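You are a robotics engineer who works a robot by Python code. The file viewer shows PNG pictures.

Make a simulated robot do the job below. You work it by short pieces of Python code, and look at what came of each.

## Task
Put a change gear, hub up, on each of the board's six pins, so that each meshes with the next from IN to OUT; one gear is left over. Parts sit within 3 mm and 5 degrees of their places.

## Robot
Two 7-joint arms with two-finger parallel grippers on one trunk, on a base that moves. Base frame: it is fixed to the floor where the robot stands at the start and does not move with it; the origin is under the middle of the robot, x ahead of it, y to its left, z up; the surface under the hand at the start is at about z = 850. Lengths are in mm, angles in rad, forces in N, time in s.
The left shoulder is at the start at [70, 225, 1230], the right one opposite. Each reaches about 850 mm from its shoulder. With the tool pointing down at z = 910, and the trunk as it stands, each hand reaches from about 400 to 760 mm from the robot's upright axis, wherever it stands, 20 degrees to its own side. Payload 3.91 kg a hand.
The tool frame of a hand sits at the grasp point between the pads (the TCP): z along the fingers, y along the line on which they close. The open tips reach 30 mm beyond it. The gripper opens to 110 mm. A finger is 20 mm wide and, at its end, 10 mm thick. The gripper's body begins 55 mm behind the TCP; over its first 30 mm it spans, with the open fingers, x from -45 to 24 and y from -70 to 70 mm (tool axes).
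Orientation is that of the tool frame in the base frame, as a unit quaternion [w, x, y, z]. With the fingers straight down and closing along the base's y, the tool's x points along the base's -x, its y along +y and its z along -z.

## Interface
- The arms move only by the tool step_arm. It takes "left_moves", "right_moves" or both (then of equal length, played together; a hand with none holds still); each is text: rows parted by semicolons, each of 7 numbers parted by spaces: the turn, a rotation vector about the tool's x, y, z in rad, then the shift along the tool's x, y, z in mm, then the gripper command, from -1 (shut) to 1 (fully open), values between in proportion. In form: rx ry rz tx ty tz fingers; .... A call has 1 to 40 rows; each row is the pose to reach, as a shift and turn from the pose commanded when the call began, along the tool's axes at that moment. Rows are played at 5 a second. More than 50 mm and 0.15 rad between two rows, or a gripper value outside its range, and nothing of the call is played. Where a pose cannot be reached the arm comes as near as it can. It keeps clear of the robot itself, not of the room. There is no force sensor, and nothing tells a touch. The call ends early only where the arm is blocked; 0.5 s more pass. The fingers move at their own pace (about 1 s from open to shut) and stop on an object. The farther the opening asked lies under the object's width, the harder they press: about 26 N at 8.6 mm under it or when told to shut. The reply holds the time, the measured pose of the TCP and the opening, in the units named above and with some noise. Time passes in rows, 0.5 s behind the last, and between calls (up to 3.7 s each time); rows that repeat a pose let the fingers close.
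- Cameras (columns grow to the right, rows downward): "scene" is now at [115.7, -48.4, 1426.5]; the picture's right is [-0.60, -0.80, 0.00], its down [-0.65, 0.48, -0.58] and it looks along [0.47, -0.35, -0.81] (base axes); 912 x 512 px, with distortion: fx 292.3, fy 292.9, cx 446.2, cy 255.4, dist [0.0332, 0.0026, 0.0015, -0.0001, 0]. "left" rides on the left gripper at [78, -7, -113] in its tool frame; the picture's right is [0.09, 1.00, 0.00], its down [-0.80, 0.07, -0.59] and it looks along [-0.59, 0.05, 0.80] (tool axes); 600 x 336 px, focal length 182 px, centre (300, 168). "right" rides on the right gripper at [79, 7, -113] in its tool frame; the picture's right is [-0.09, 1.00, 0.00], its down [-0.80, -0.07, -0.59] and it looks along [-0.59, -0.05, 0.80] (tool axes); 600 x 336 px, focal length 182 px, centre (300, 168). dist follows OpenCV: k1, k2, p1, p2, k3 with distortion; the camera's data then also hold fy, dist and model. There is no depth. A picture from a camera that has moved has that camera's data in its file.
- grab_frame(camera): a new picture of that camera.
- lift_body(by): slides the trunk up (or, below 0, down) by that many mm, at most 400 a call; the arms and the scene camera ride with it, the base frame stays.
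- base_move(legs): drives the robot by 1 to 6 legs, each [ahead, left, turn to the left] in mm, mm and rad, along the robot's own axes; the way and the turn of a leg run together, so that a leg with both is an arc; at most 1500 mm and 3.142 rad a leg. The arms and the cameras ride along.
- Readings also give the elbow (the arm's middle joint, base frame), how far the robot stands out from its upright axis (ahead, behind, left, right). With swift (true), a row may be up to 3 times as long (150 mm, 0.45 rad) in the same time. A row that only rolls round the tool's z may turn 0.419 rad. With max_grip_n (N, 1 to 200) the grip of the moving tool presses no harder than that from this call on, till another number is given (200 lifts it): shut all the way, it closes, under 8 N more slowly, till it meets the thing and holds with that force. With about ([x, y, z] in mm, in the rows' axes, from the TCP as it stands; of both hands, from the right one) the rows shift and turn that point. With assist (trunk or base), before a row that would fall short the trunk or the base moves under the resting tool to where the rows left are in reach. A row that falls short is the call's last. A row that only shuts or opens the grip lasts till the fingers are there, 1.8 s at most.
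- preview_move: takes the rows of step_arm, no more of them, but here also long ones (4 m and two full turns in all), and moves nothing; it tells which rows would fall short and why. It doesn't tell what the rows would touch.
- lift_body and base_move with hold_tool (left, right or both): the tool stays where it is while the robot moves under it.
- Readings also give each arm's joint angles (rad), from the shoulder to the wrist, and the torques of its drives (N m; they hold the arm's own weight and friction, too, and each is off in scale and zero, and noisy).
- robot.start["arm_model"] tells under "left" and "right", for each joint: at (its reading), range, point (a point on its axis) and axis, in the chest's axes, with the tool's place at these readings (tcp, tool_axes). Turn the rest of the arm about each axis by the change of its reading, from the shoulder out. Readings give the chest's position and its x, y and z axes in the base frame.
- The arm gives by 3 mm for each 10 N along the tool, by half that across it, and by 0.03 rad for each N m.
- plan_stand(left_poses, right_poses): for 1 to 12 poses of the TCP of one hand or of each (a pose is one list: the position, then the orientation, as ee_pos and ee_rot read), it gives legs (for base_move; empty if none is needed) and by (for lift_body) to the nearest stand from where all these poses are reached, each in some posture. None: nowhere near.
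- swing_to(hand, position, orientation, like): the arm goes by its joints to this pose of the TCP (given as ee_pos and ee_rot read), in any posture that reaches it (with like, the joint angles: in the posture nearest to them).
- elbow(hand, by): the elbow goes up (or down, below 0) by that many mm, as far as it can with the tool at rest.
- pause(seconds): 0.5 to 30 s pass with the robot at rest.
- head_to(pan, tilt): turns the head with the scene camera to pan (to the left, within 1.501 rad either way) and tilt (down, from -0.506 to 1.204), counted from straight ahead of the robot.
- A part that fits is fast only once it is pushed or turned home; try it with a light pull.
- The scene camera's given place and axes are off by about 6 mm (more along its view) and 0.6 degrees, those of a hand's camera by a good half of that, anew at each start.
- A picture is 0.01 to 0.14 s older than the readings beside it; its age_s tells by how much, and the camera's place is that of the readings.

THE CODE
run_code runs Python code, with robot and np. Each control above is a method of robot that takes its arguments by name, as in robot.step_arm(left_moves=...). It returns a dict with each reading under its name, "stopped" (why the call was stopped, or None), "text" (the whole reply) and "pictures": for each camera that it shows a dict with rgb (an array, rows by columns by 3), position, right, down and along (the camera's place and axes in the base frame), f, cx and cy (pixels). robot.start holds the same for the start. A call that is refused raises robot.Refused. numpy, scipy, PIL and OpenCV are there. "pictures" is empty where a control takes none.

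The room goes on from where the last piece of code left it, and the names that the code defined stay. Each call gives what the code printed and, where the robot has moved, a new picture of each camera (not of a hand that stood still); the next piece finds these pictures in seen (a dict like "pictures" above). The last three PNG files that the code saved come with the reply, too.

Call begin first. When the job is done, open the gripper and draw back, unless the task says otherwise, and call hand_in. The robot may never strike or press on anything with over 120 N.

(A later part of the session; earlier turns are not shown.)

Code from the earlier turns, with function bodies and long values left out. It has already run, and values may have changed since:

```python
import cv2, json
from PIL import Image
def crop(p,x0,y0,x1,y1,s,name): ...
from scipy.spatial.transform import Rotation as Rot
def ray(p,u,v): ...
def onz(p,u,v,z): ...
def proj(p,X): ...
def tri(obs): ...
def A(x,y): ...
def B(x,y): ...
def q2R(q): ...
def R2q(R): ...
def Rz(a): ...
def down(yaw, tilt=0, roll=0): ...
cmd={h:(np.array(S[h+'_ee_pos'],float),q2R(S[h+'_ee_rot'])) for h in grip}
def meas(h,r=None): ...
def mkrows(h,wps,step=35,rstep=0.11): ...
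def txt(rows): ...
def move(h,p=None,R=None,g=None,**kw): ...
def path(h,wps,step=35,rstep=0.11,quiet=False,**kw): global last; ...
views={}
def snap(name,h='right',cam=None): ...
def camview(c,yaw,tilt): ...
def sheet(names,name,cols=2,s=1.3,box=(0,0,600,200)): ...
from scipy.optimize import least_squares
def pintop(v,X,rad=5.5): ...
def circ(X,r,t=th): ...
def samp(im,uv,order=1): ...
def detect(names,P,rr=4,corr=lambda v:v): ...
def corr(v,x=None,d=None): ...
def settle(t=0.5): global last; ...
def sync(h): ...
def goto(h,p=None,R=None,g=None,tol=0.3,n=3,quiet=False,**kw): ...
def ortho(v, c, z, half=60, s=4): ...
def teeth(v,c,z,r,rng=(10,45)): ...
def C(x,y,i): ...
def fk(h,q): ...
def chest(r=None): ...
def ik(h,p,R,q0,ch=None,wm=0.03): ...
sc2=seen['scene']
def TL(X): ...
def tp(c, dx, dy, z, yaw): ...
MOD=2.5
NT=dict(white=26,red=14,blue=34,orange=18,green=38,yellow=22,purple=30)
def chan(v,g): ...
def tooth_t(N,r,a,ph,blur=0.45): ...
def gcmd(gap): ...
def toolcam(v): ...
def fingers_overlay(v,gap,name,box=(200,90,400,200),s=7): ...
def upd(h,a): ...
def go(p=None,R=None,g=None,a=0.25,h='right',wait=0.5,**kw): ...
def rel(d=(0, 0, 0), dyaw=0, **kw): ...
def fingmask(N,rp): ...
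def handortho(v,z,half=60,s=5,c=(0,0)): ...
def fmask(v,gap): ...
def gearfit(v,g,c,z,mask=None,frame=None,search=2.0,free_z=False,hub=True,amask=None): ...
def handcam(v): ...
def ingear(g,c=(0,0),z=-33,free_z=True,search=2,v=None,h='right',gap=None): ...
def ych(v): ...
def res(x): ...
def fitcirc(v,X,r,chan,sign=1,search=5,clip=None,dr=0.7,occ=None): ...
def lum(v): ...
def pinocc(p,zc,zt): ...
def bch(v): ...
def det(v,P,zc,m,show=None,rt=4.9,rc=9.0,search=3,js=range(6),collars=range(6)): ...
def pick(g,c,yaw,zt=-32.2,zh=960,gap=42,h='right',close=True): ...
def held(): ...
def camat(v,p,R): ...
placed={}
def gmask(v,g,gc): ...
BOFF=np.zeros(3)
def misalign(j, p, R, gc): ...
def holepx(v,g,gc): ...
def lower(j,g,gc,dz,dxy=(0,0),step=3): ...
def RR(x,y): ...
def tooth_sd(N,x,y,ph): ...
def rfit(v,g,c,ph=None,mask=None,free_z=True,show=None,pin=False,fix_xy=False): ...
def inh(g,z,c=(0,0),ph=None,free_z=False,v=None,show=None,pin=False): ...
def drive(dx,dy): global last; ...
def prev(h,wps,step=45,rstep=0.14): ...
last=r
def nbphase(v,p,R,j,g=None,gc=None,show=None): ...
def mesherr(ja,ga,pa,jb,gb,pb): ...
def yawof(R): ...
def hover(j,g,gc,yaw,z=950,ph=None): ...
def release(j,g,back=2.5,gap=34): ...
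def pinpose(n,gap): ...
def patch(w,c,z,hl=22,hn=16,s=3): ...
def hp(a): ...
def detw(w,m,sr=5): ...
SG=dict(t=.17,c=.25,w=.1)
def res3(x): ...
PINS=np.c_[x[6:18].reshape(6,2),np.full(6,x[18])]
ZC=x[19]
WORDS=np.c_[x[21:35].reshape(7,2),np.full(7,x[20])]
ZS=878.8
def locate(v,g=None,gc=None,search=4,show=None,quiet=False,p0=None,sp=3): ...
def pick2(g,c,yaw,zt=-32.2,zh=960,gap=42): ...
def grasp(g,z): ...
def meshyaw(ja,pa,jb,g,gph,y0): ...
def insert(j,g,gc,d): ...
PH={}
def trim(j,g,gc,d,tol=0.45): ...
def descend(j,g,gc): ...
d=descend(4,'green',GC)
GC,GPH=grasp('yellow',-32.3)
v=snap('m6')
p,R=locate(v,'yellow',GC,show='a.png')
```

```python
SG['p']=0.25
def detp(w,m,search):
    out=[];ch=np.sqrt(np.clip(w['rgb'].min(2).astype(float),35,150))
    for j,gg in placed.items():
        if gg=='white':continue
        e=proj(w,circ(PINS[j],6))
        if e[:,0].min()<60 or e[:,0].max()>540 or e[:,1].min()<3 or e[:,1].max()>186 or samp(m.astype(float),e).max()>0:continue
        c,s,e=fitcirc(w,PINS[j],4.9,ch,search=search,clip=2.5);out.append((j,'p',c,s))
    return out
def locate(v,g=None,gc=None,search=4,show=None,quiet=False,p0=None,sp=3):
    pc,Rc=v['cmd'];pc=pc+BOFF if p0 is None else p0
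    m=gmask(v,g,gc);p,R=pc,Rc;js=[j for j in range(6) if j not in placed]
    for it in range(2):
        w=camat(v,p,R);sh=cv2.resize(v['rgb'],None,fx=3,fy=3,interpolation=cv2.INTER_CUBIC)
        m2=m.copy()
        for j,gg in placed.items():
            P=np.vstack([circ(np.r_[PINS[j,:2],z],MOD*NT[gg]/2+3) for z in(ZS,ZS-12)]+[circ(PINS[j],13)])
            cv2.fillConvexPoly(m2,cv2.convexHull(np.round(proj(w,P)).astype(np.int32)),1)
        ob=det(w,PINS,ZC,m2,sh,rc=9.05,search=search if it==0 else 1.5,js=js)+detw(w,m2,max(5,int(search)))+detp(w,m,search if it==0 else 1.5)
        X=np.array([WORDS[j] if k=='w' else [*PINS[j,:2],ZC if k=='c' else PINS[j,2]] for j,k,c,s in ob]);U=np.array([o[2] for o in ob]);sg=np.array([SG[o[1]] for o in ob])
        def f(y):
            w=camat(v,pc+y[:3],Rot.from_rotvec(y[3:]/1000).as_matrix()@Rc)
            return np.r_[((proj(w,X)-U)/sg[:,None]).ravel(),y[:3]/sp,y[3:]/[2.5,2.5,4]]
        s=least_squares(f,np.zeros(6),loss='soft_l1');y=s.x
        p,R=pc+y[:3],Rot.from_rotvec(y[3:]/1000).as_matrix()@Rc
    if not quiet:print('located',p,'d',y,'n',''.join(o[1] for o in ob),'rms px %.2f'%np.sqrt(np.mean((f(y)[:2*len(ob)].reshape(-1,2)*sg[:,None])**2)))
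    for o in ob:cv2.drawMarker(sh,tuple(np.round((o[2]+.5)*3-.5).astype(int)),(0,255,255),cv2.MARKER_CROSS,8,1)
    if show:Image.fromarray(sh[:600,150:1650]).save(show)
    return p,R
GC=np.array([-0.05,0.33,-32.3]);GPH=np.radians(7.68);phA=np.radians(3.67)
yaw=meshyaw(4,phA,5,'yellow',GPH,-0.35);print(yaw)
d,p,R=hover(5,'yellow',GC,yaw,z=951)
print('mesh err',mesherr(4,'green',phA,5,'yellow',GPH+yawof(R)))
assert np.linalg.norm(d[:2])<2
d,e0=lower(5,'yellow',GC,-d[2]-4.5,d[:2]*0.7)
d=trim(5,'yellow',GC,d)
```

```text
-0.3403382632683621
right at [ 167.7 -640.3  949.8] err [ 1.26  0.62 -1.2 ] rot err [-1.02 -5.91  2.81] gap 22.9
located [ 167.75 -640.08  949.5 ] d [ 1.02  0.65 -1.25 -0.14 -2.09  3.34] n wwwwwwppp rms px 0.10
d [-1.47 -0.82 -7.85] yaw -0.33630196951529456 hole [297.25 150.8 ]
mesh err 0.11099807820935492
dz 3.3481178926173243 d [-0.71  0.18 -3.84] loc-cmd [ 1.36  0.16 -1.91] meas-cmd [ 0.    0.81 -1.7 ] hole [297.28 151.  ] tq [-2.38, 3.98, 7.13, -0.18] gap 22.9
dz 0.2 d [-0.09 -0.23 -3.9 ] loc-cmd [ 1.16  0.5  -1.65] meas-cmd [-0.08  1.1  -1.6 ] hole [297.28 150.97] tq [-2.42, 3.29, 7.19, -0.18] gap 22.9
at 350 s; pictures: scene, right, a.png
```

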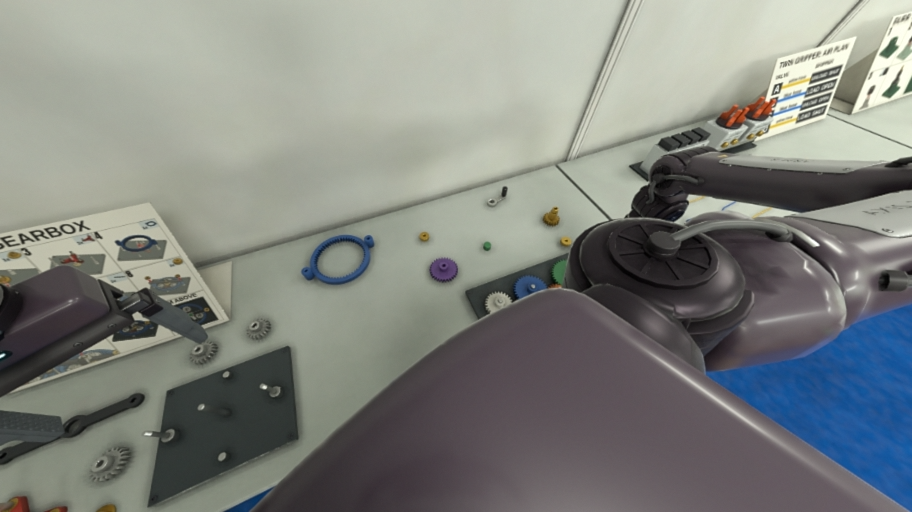

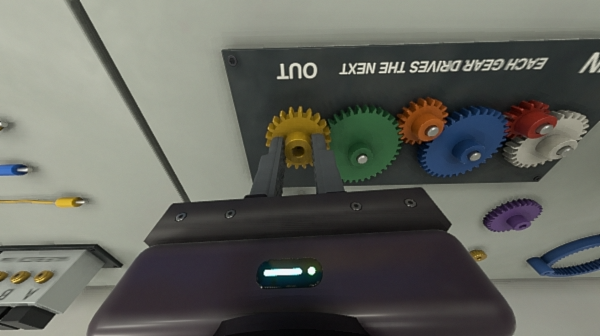

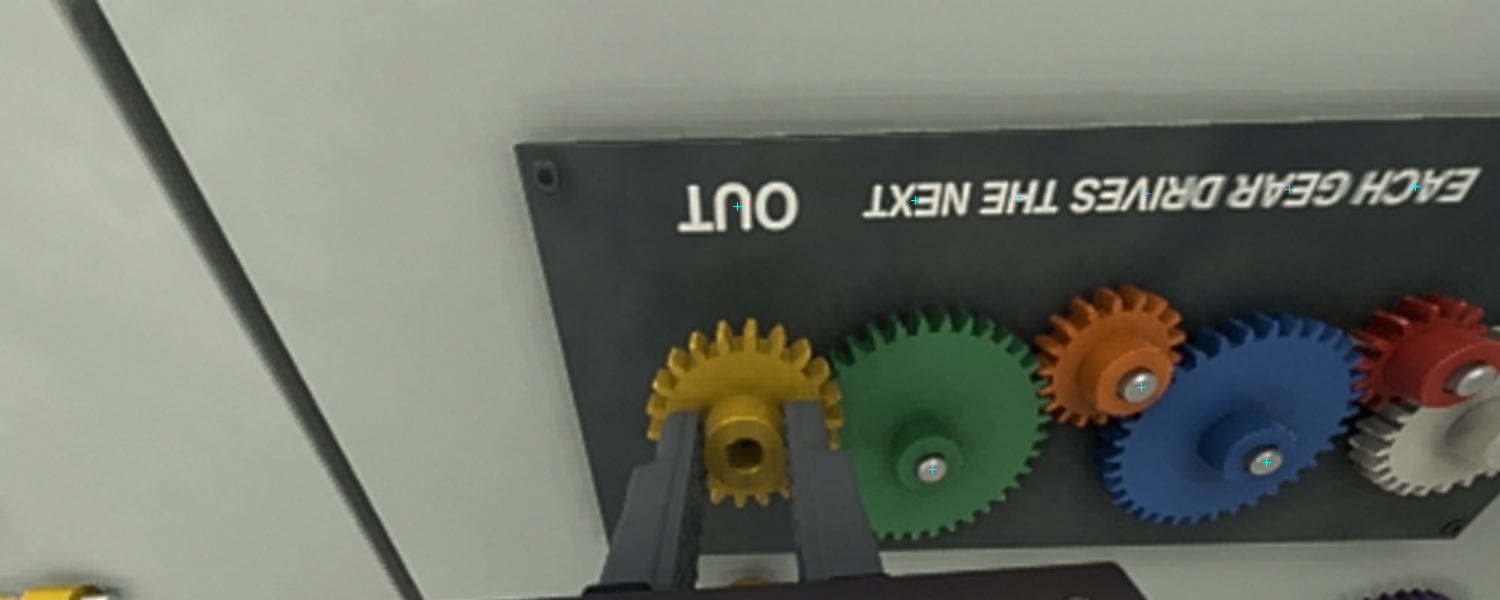

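```python
d=descend(5,'yellow',GC)
```

```text
located [ 166.35 -640.67  945.5 ] d [ 1.08  0.54 -1.7   0.48 -2.02  3.15] n wwwwwwppp rms px 0.07
dz 2.5 d [ 1.04 -0.02 -1.83] loc-cmd [-0.03  0.3  -1.22] meas-cmd [0.22 1.   0.2 ] hole [297.28 150.95] tq [-2.34, 3.64, 7.13, -0.35] gap 22.9
dz 2.5 d [0.56 0.31 1.18] loc-cmd [ 0.41 -0.02 -1.73] meas-cmd [-0.18 -0.1  -1.  ] hole [297.55 150.85] tq [-2.63, 3.95, 6.91, -0.28] gap 22.9
dz 2.5 d [0.09 0.28 3.38] loc-cmd [ 0.82 -0.02 -1.42] meas-cmd [ 1.52 -0.7  -0.6 ] hole [297.6 150.9] tq [-2.55, 4.05, 6.91, -0.71] gap 22.9
dz 4 d [0.08 0.04 7.31] loc-cmd [ 0.87  0.24 -1.35] meas-cmd [ 0.42 -0.1  -1.7 ] hole [297.6  150.82] tq [-3.11, 3.82, 6.5, -0.27] gap 22.9
dz 5 d [ 0.05  0.06 13.01] loc-cmd [ 0.94  0.21 -2.06] meas-cmd [ 0.52 -0.9  -0.9 ] hole [297.68 150.8 ] tq [-2.99, 4.33, 6.45, -0.37] gap 22.9
dz 4 d [ 0.01  0.07 16.01] loc-cmd [ 0.86  0.18 -1.06] meas-cmd [ 0.82  0.2  -0.8 ] hole [297.68 150.77] tq [-3.36, 4.21, 5.6, -0.93] gap 22.9
dz 2.5 d [ 0.01  0.03 19.07] loc-cmd [ 0.9   0.3  -1.62] meas-cmd [ 1.02  0.2  -0.3 ] hole [297.68 150.77] tq [-3.12, 4.2, 5.85, 0.01] gap 22.9
dz 2.5 d [ 0.02  0.1  21.23] loc-cmd [ 1.01  0.16 -1.28] meas-cmd [ 2.02 -0.6   0.2 ] hole [297.68 150.77] tq [-2.19, 2.89, 6.85, -0.52] gap 22.9
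dz 3 d [-0.03  0.12 24.13] loc-cmd [ 0.91  0.14 -1.18] meas-cmd [ 0.92 -1.    0.3 ] hole [297.5  150.65] tq [-3.14, 4.32, 5.83, -1.07] gap 22.9
dz 3 d [-0.08  0.24 26.91] loc-cmd [ 0.94  0.02 -0.96] meas-cmd [ 0.92 -0.3  -0.1 ] hole [297.93 150.95] tq [-3.4, 4.08, 5.47, -1.51] gap 22.9
dz 2 d [-0.03  0.14 29.04] loc-cmd [ 0.88  0.2  -1.09] meas-cmd [ 0.42  0.   -0.8 ] hole [297.83 151.9 ] tq [-3.71, 4.8, 4.98, -1.04] gap 22.9
dz 1.5 d [-0.05  0.27 30.8 ] loc-cmd [ 0.93  0.04 -1.35] meas-cmd [ 0.22  0.   -1.3 ] hole [298.03 153.52] tq [-3.38, 4.02, 5.38, -1.34] gap 22.9
dz 1.5 d [-0.06  0.28 31.22] loc-cmd [ 0.99  0.   -0.27] meas-cmd [ 0.32  0.   -0.1 ] hole [297.9 153.6] tq [-3.27, 3.53, 5.17, -1.35] gap 22.9
dz 1.5 d [-0.07  0.28 31.29] loc-cmd [0.99 0.03 1.16] meas-cmd [0.32 0.   1.4 ] hole [298.03 153.6 ] tq [-3.32, 2.98, 3.99, -1.09] gap 22.9
held up at 31.291852408312366
at 364 s; pictures: scene, right, b.png
```

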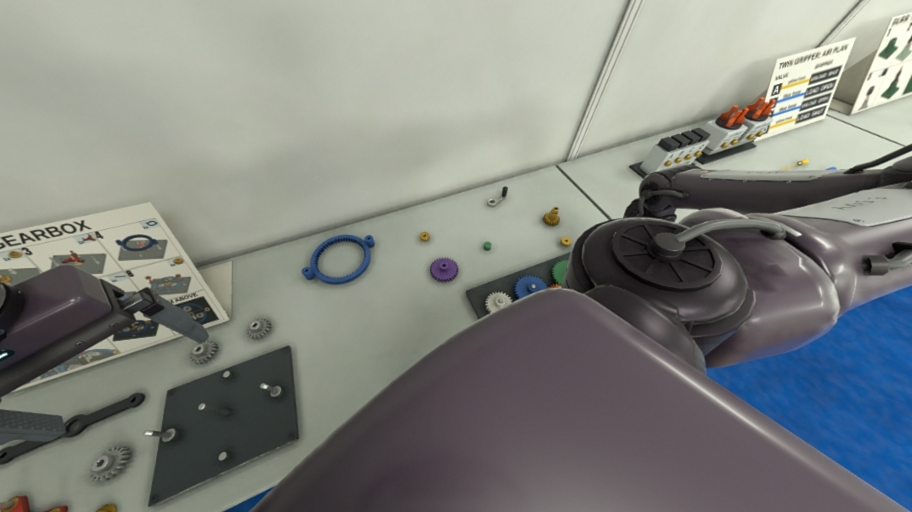

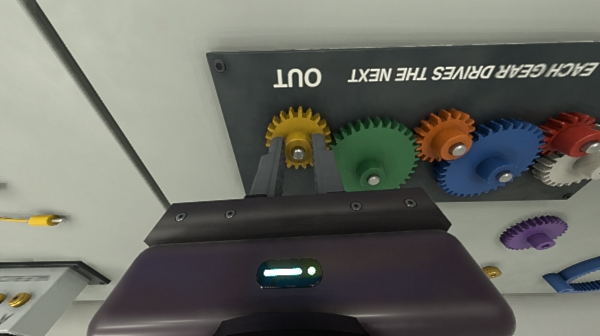

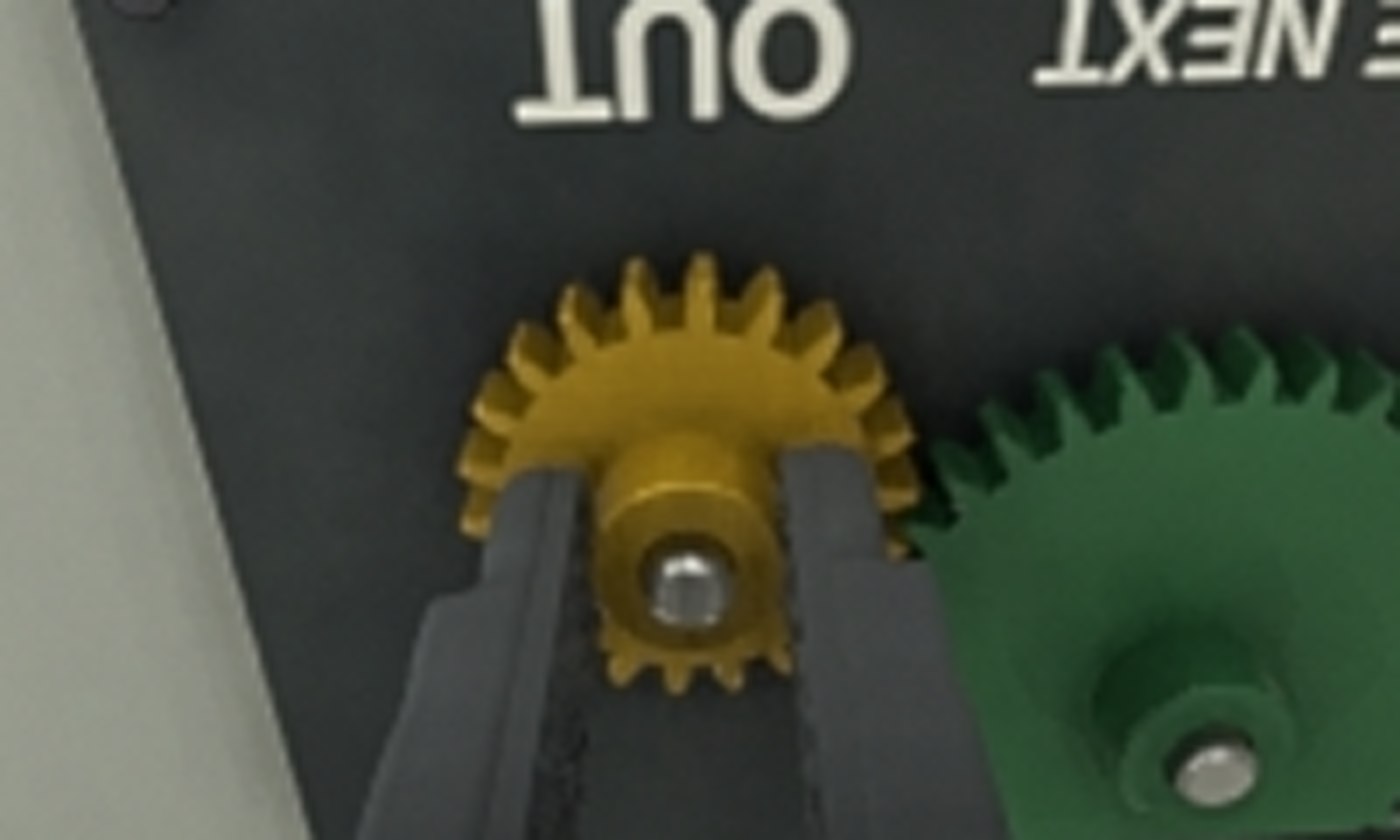

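```python
release(5,'yellow',back=2.3)
go(cmd['right'][0]+[0,0,25],g=1.0)
res_=[]
for n,c in [('f1',[185,-615,1085]),('f2',[232,-520,1085]),('f3',[262,-425,1085])]:
    p,R=camview(c,-0.41,0.3);assert go(p,R,step=25)
    v=snap(n);p,R=locate(v);res_.append((v,p,R))
for j in range(6):
    v,p,R=res_[2-j//2];cc,PH[j]=nbphase(v,p,R,j)
    ob=[]
    for v,p,R in res_:
        w=camat(v,p,R);c1,_,e=rfit(w,placed[j],np.r_[PINS[j,:2],ZS],PH[j],gmask(v,None,None),False,pin=True);ob.append((w,*proj(w,c1)[0]))
    print('   triangulated disc top',tri(ob)-np.r_[PINS[j,:2],0])
print('mesh phase errors mm',np.array([mesherr(j,placed[j],PH[j],j+1,placed[j+1],PH[j+1]) for j in range(5)]))
Image.fromarray(np.hstack([ortho(camat(*res_[2]),(PINS[0]+PINS[2])/2,ZS,95,4),ortho(camat(*res_[0]),(PINS[3]+PINS[5])/2,ZS,95,4)])).save('a.png')
crop(views['f2'],100,10,500,190,3.8,'b.png')
```

```text
right at [ 165.1 -641.6  910.7] err [-0.18 -0.4  -0.8 ] rot err [ 0.87 -6.74  4.08] gap 33.9
right at [ 164.3 -642.6  947.9] err [-0.98 -1.4  -0.6 ] rot err [ 0.87 -6.74  4.08] gap 33.9
right at [ 164.2 -641.8  972.7] err [-1.08 -0.6  -0.8 ] rot err [ 1.88 -0.83  2.11] gap 109.8
right at [ 219.9 -639.   952.4] err [-0.9  -0.81 -1.3 ] rot err [ 3.7   4.99 -4.06] gap 109.8
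located [ 219.22 -638.94  952.44] d [-1.38 -0.47 -0.91 -0.12 -0.21 -0.41] n wwwwwwpppp rms px 0.20
right at [ 268.6 -543.9  951.7] err [ 0.8  -0.71 -2.  ] rot err [ 0.39 -2.7  -1.67] gap 109.8
located [ 267.87 -543.59  952.12] d [-0.13 -0.22 -1.08  1.   -0.86 -0.95] n wwwwwwwppppp rms px 0.18
right at [ 298.7 -449.4  954.2] err [ 0.9  -1.21  0.5 ] rot err [ 0.39 -2.7  -1.67] gap 109.8
located [ 298.82 -449.01  954.43] d [ 0.77 -0.49  0.63  2.56  2.53 -1.04] n wwwwwwwppppp rms px 0.18
white on pin 1 offset [0.31 0.13] phase 6.86 rms 7.3
   triangulated disc top [  0.3    0.27 878.31]
red on pin 2 offset [ 0.11 -0.05] phase 22.73 rms 13.5
   triangulated disc top [  0.08   0.08 877.91]
blue on pin 3 offset [0.16 0.16] phase 5.74 rms 5.9
   triangulated disc top [  0.18   0.22 878.55]
orange on pin 4 offset [ 0.31 -0.2 ] phase 11.16 rms 7.7
   triangulated disc top [  0.22  -0.14 878.33]
green on pin 5 offset [ 0.58 -0.01] phase 3.69 rms 8.4
   triangulated disc top [  0.59  -0.02 878.51]
yellow on pin 6 offset [0.09 0.13] phase 4.55 rms 6.5
   triangulated disc top [ -0.03   0.06 878.18]
mesh phase errors mm [-0.13  0.01 -0.14 -0.03  0.01]
at 377 s; pictures: scene, right, a.png, b.png
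```

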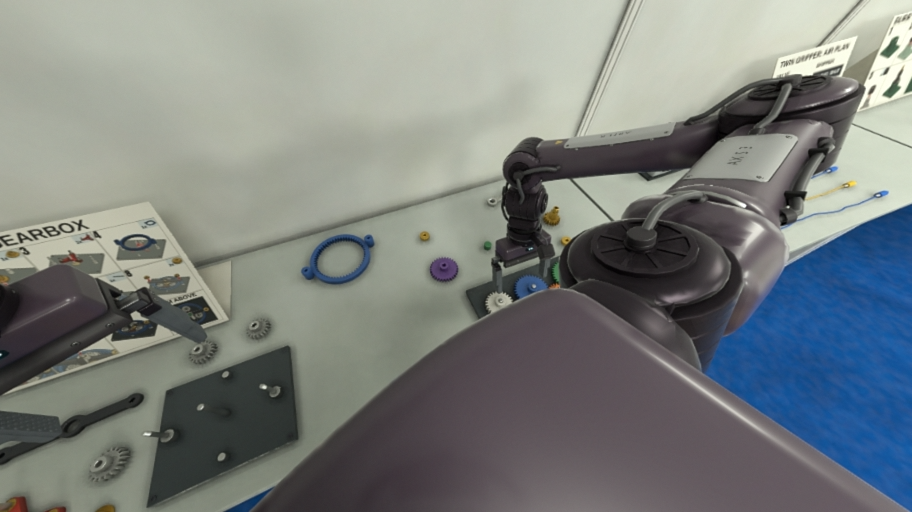

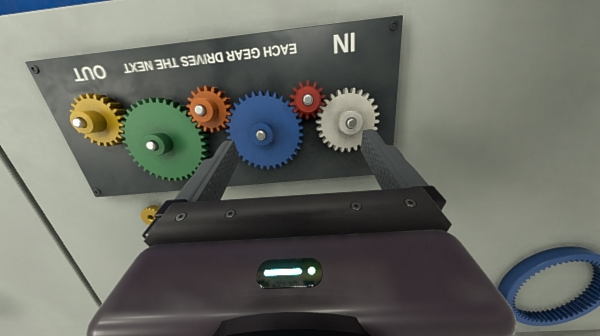

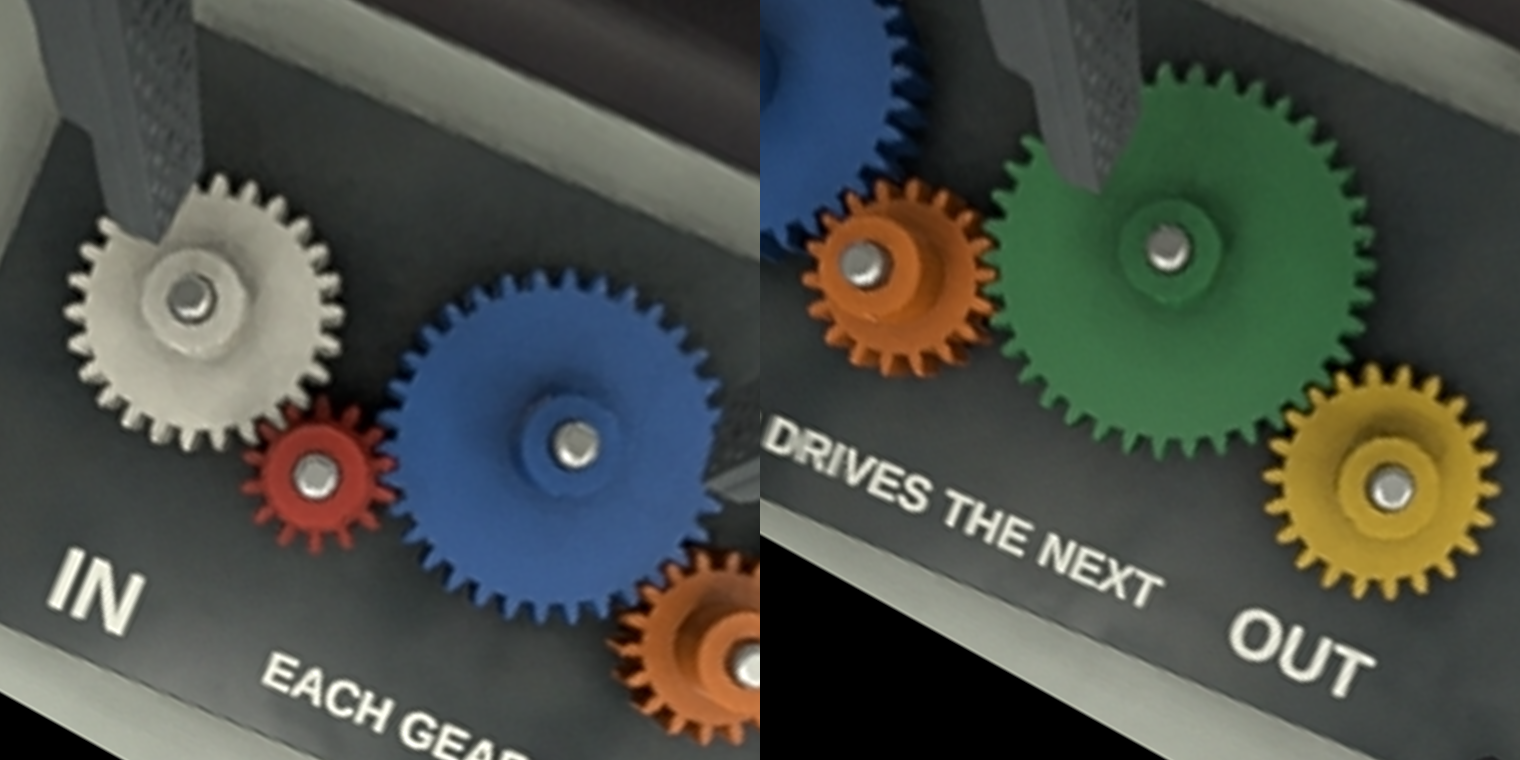

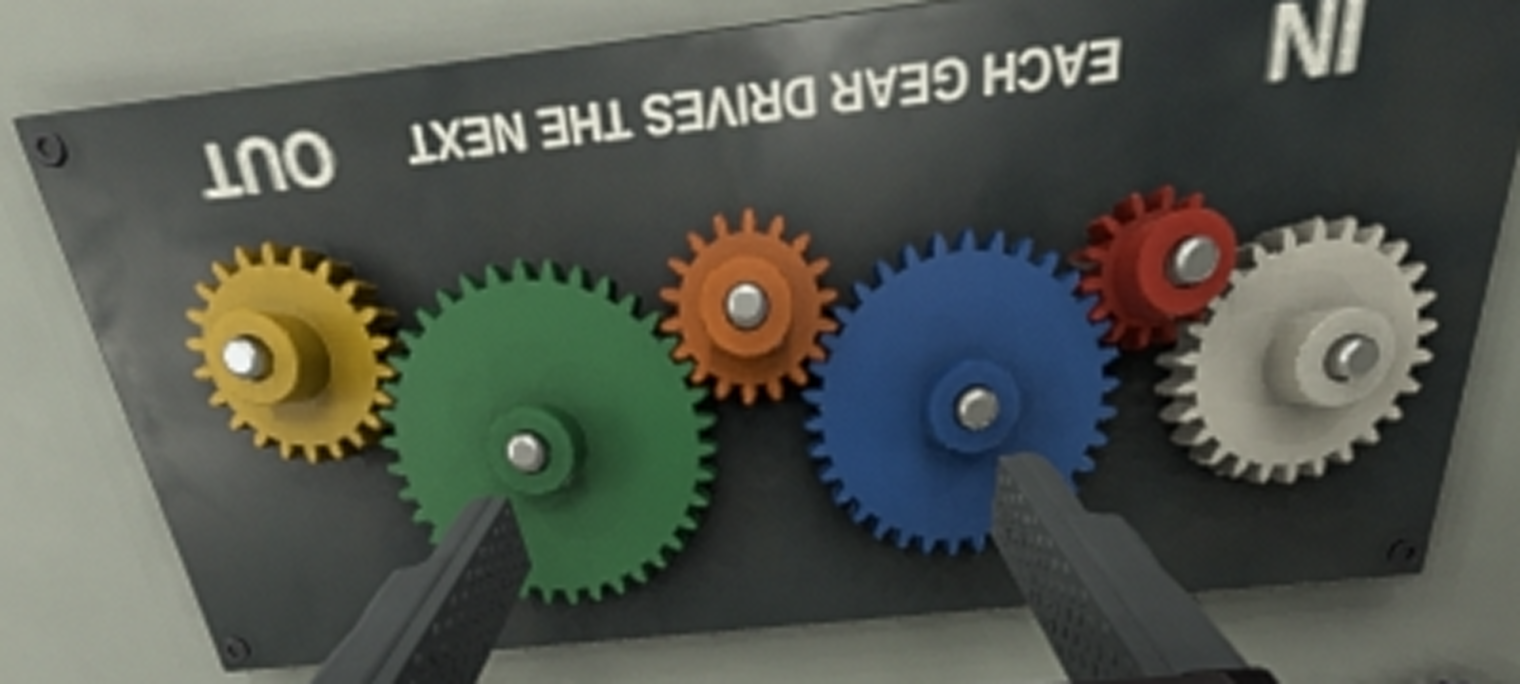

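```python
tgt=[330,-540,1090]
if prev('right',[(tgt,down(-0.41),1)]):go(tgt,down(-0.41),1.0,step=25)
else:go([330,-520,1030],down(-0.41),1.0,step=25)
settle(2)
s_now=robot.grab_frame(camera='scene')['pictures']['scene']
def top(v):return ortho(v,[560,-230],858,620,0.62)
Image.fromarray(np.hstack([top(sc2),top(s_now)])).save('a.png')
print(last['right_ee_pos'],last['right_finger_gap'],last['left_ee_pos'],last['left_finger_gap'])
```

```text
every row is in reach
right at [ 330.  -540.6 1089. ] err [ 0.  -0.6 -1. ] rot err [2.77 3.51 5.41] gap 109.8
[329.8, -539.1, 1088.6] 109.8 [450.8, 100.2, 1237.9] 110.0
at 381 s; pictures: scene, right, a.png
```

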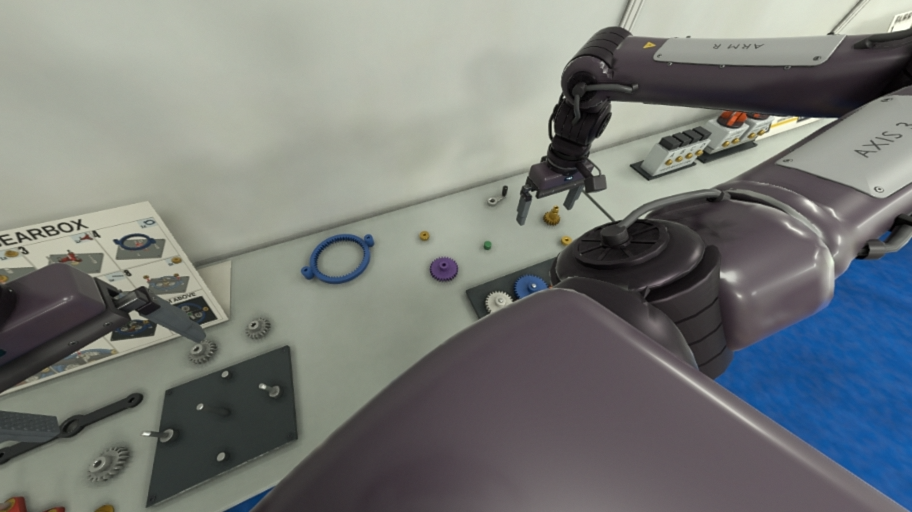

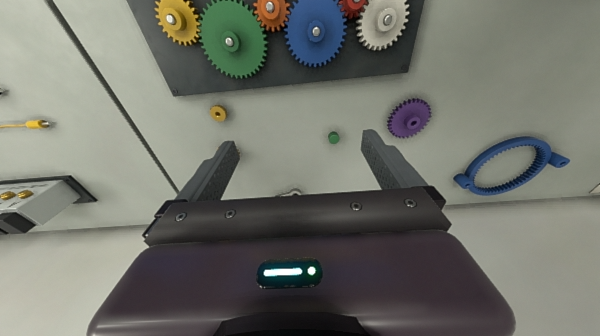

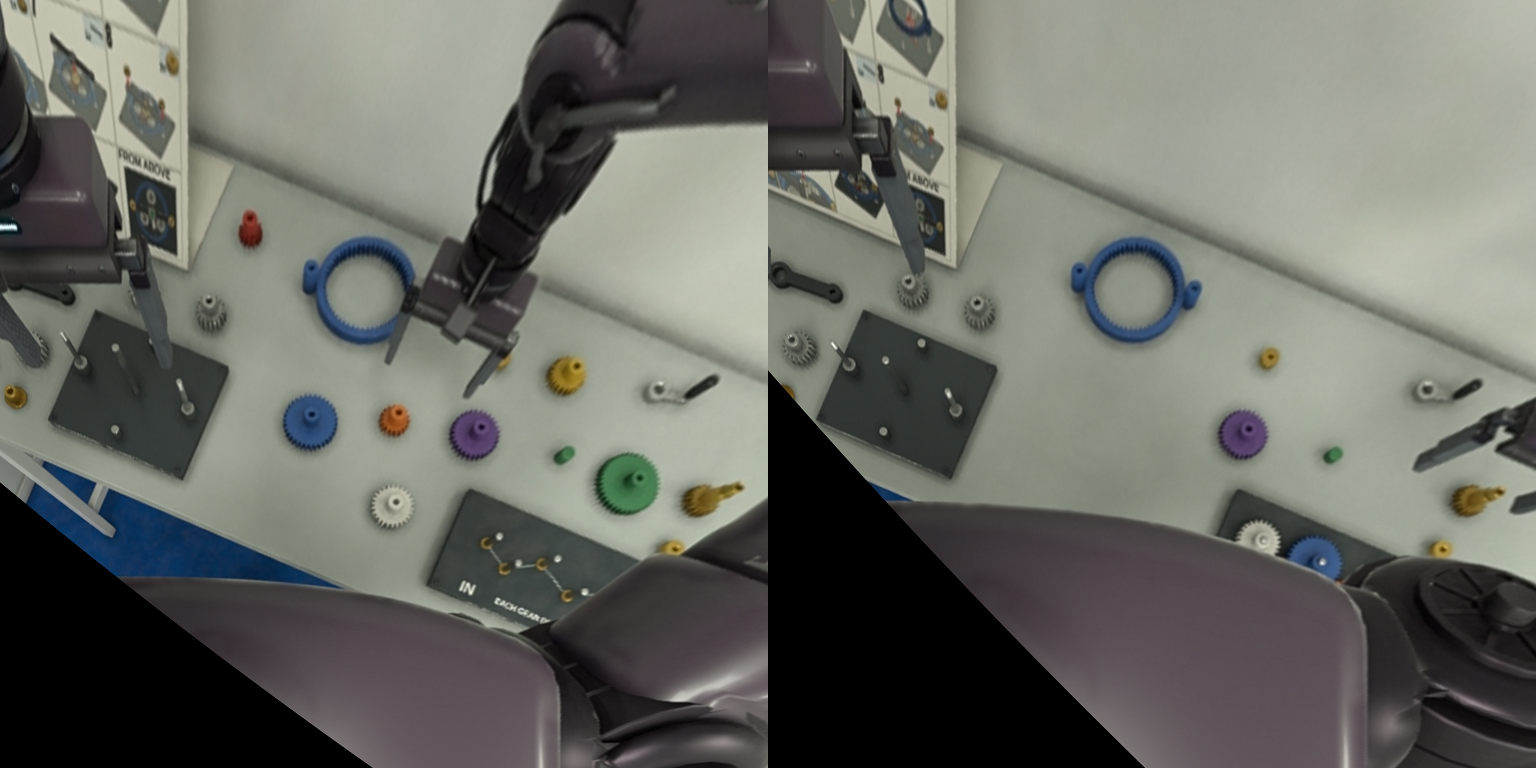

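Request:
hand_in()

```text
Handed in.
```

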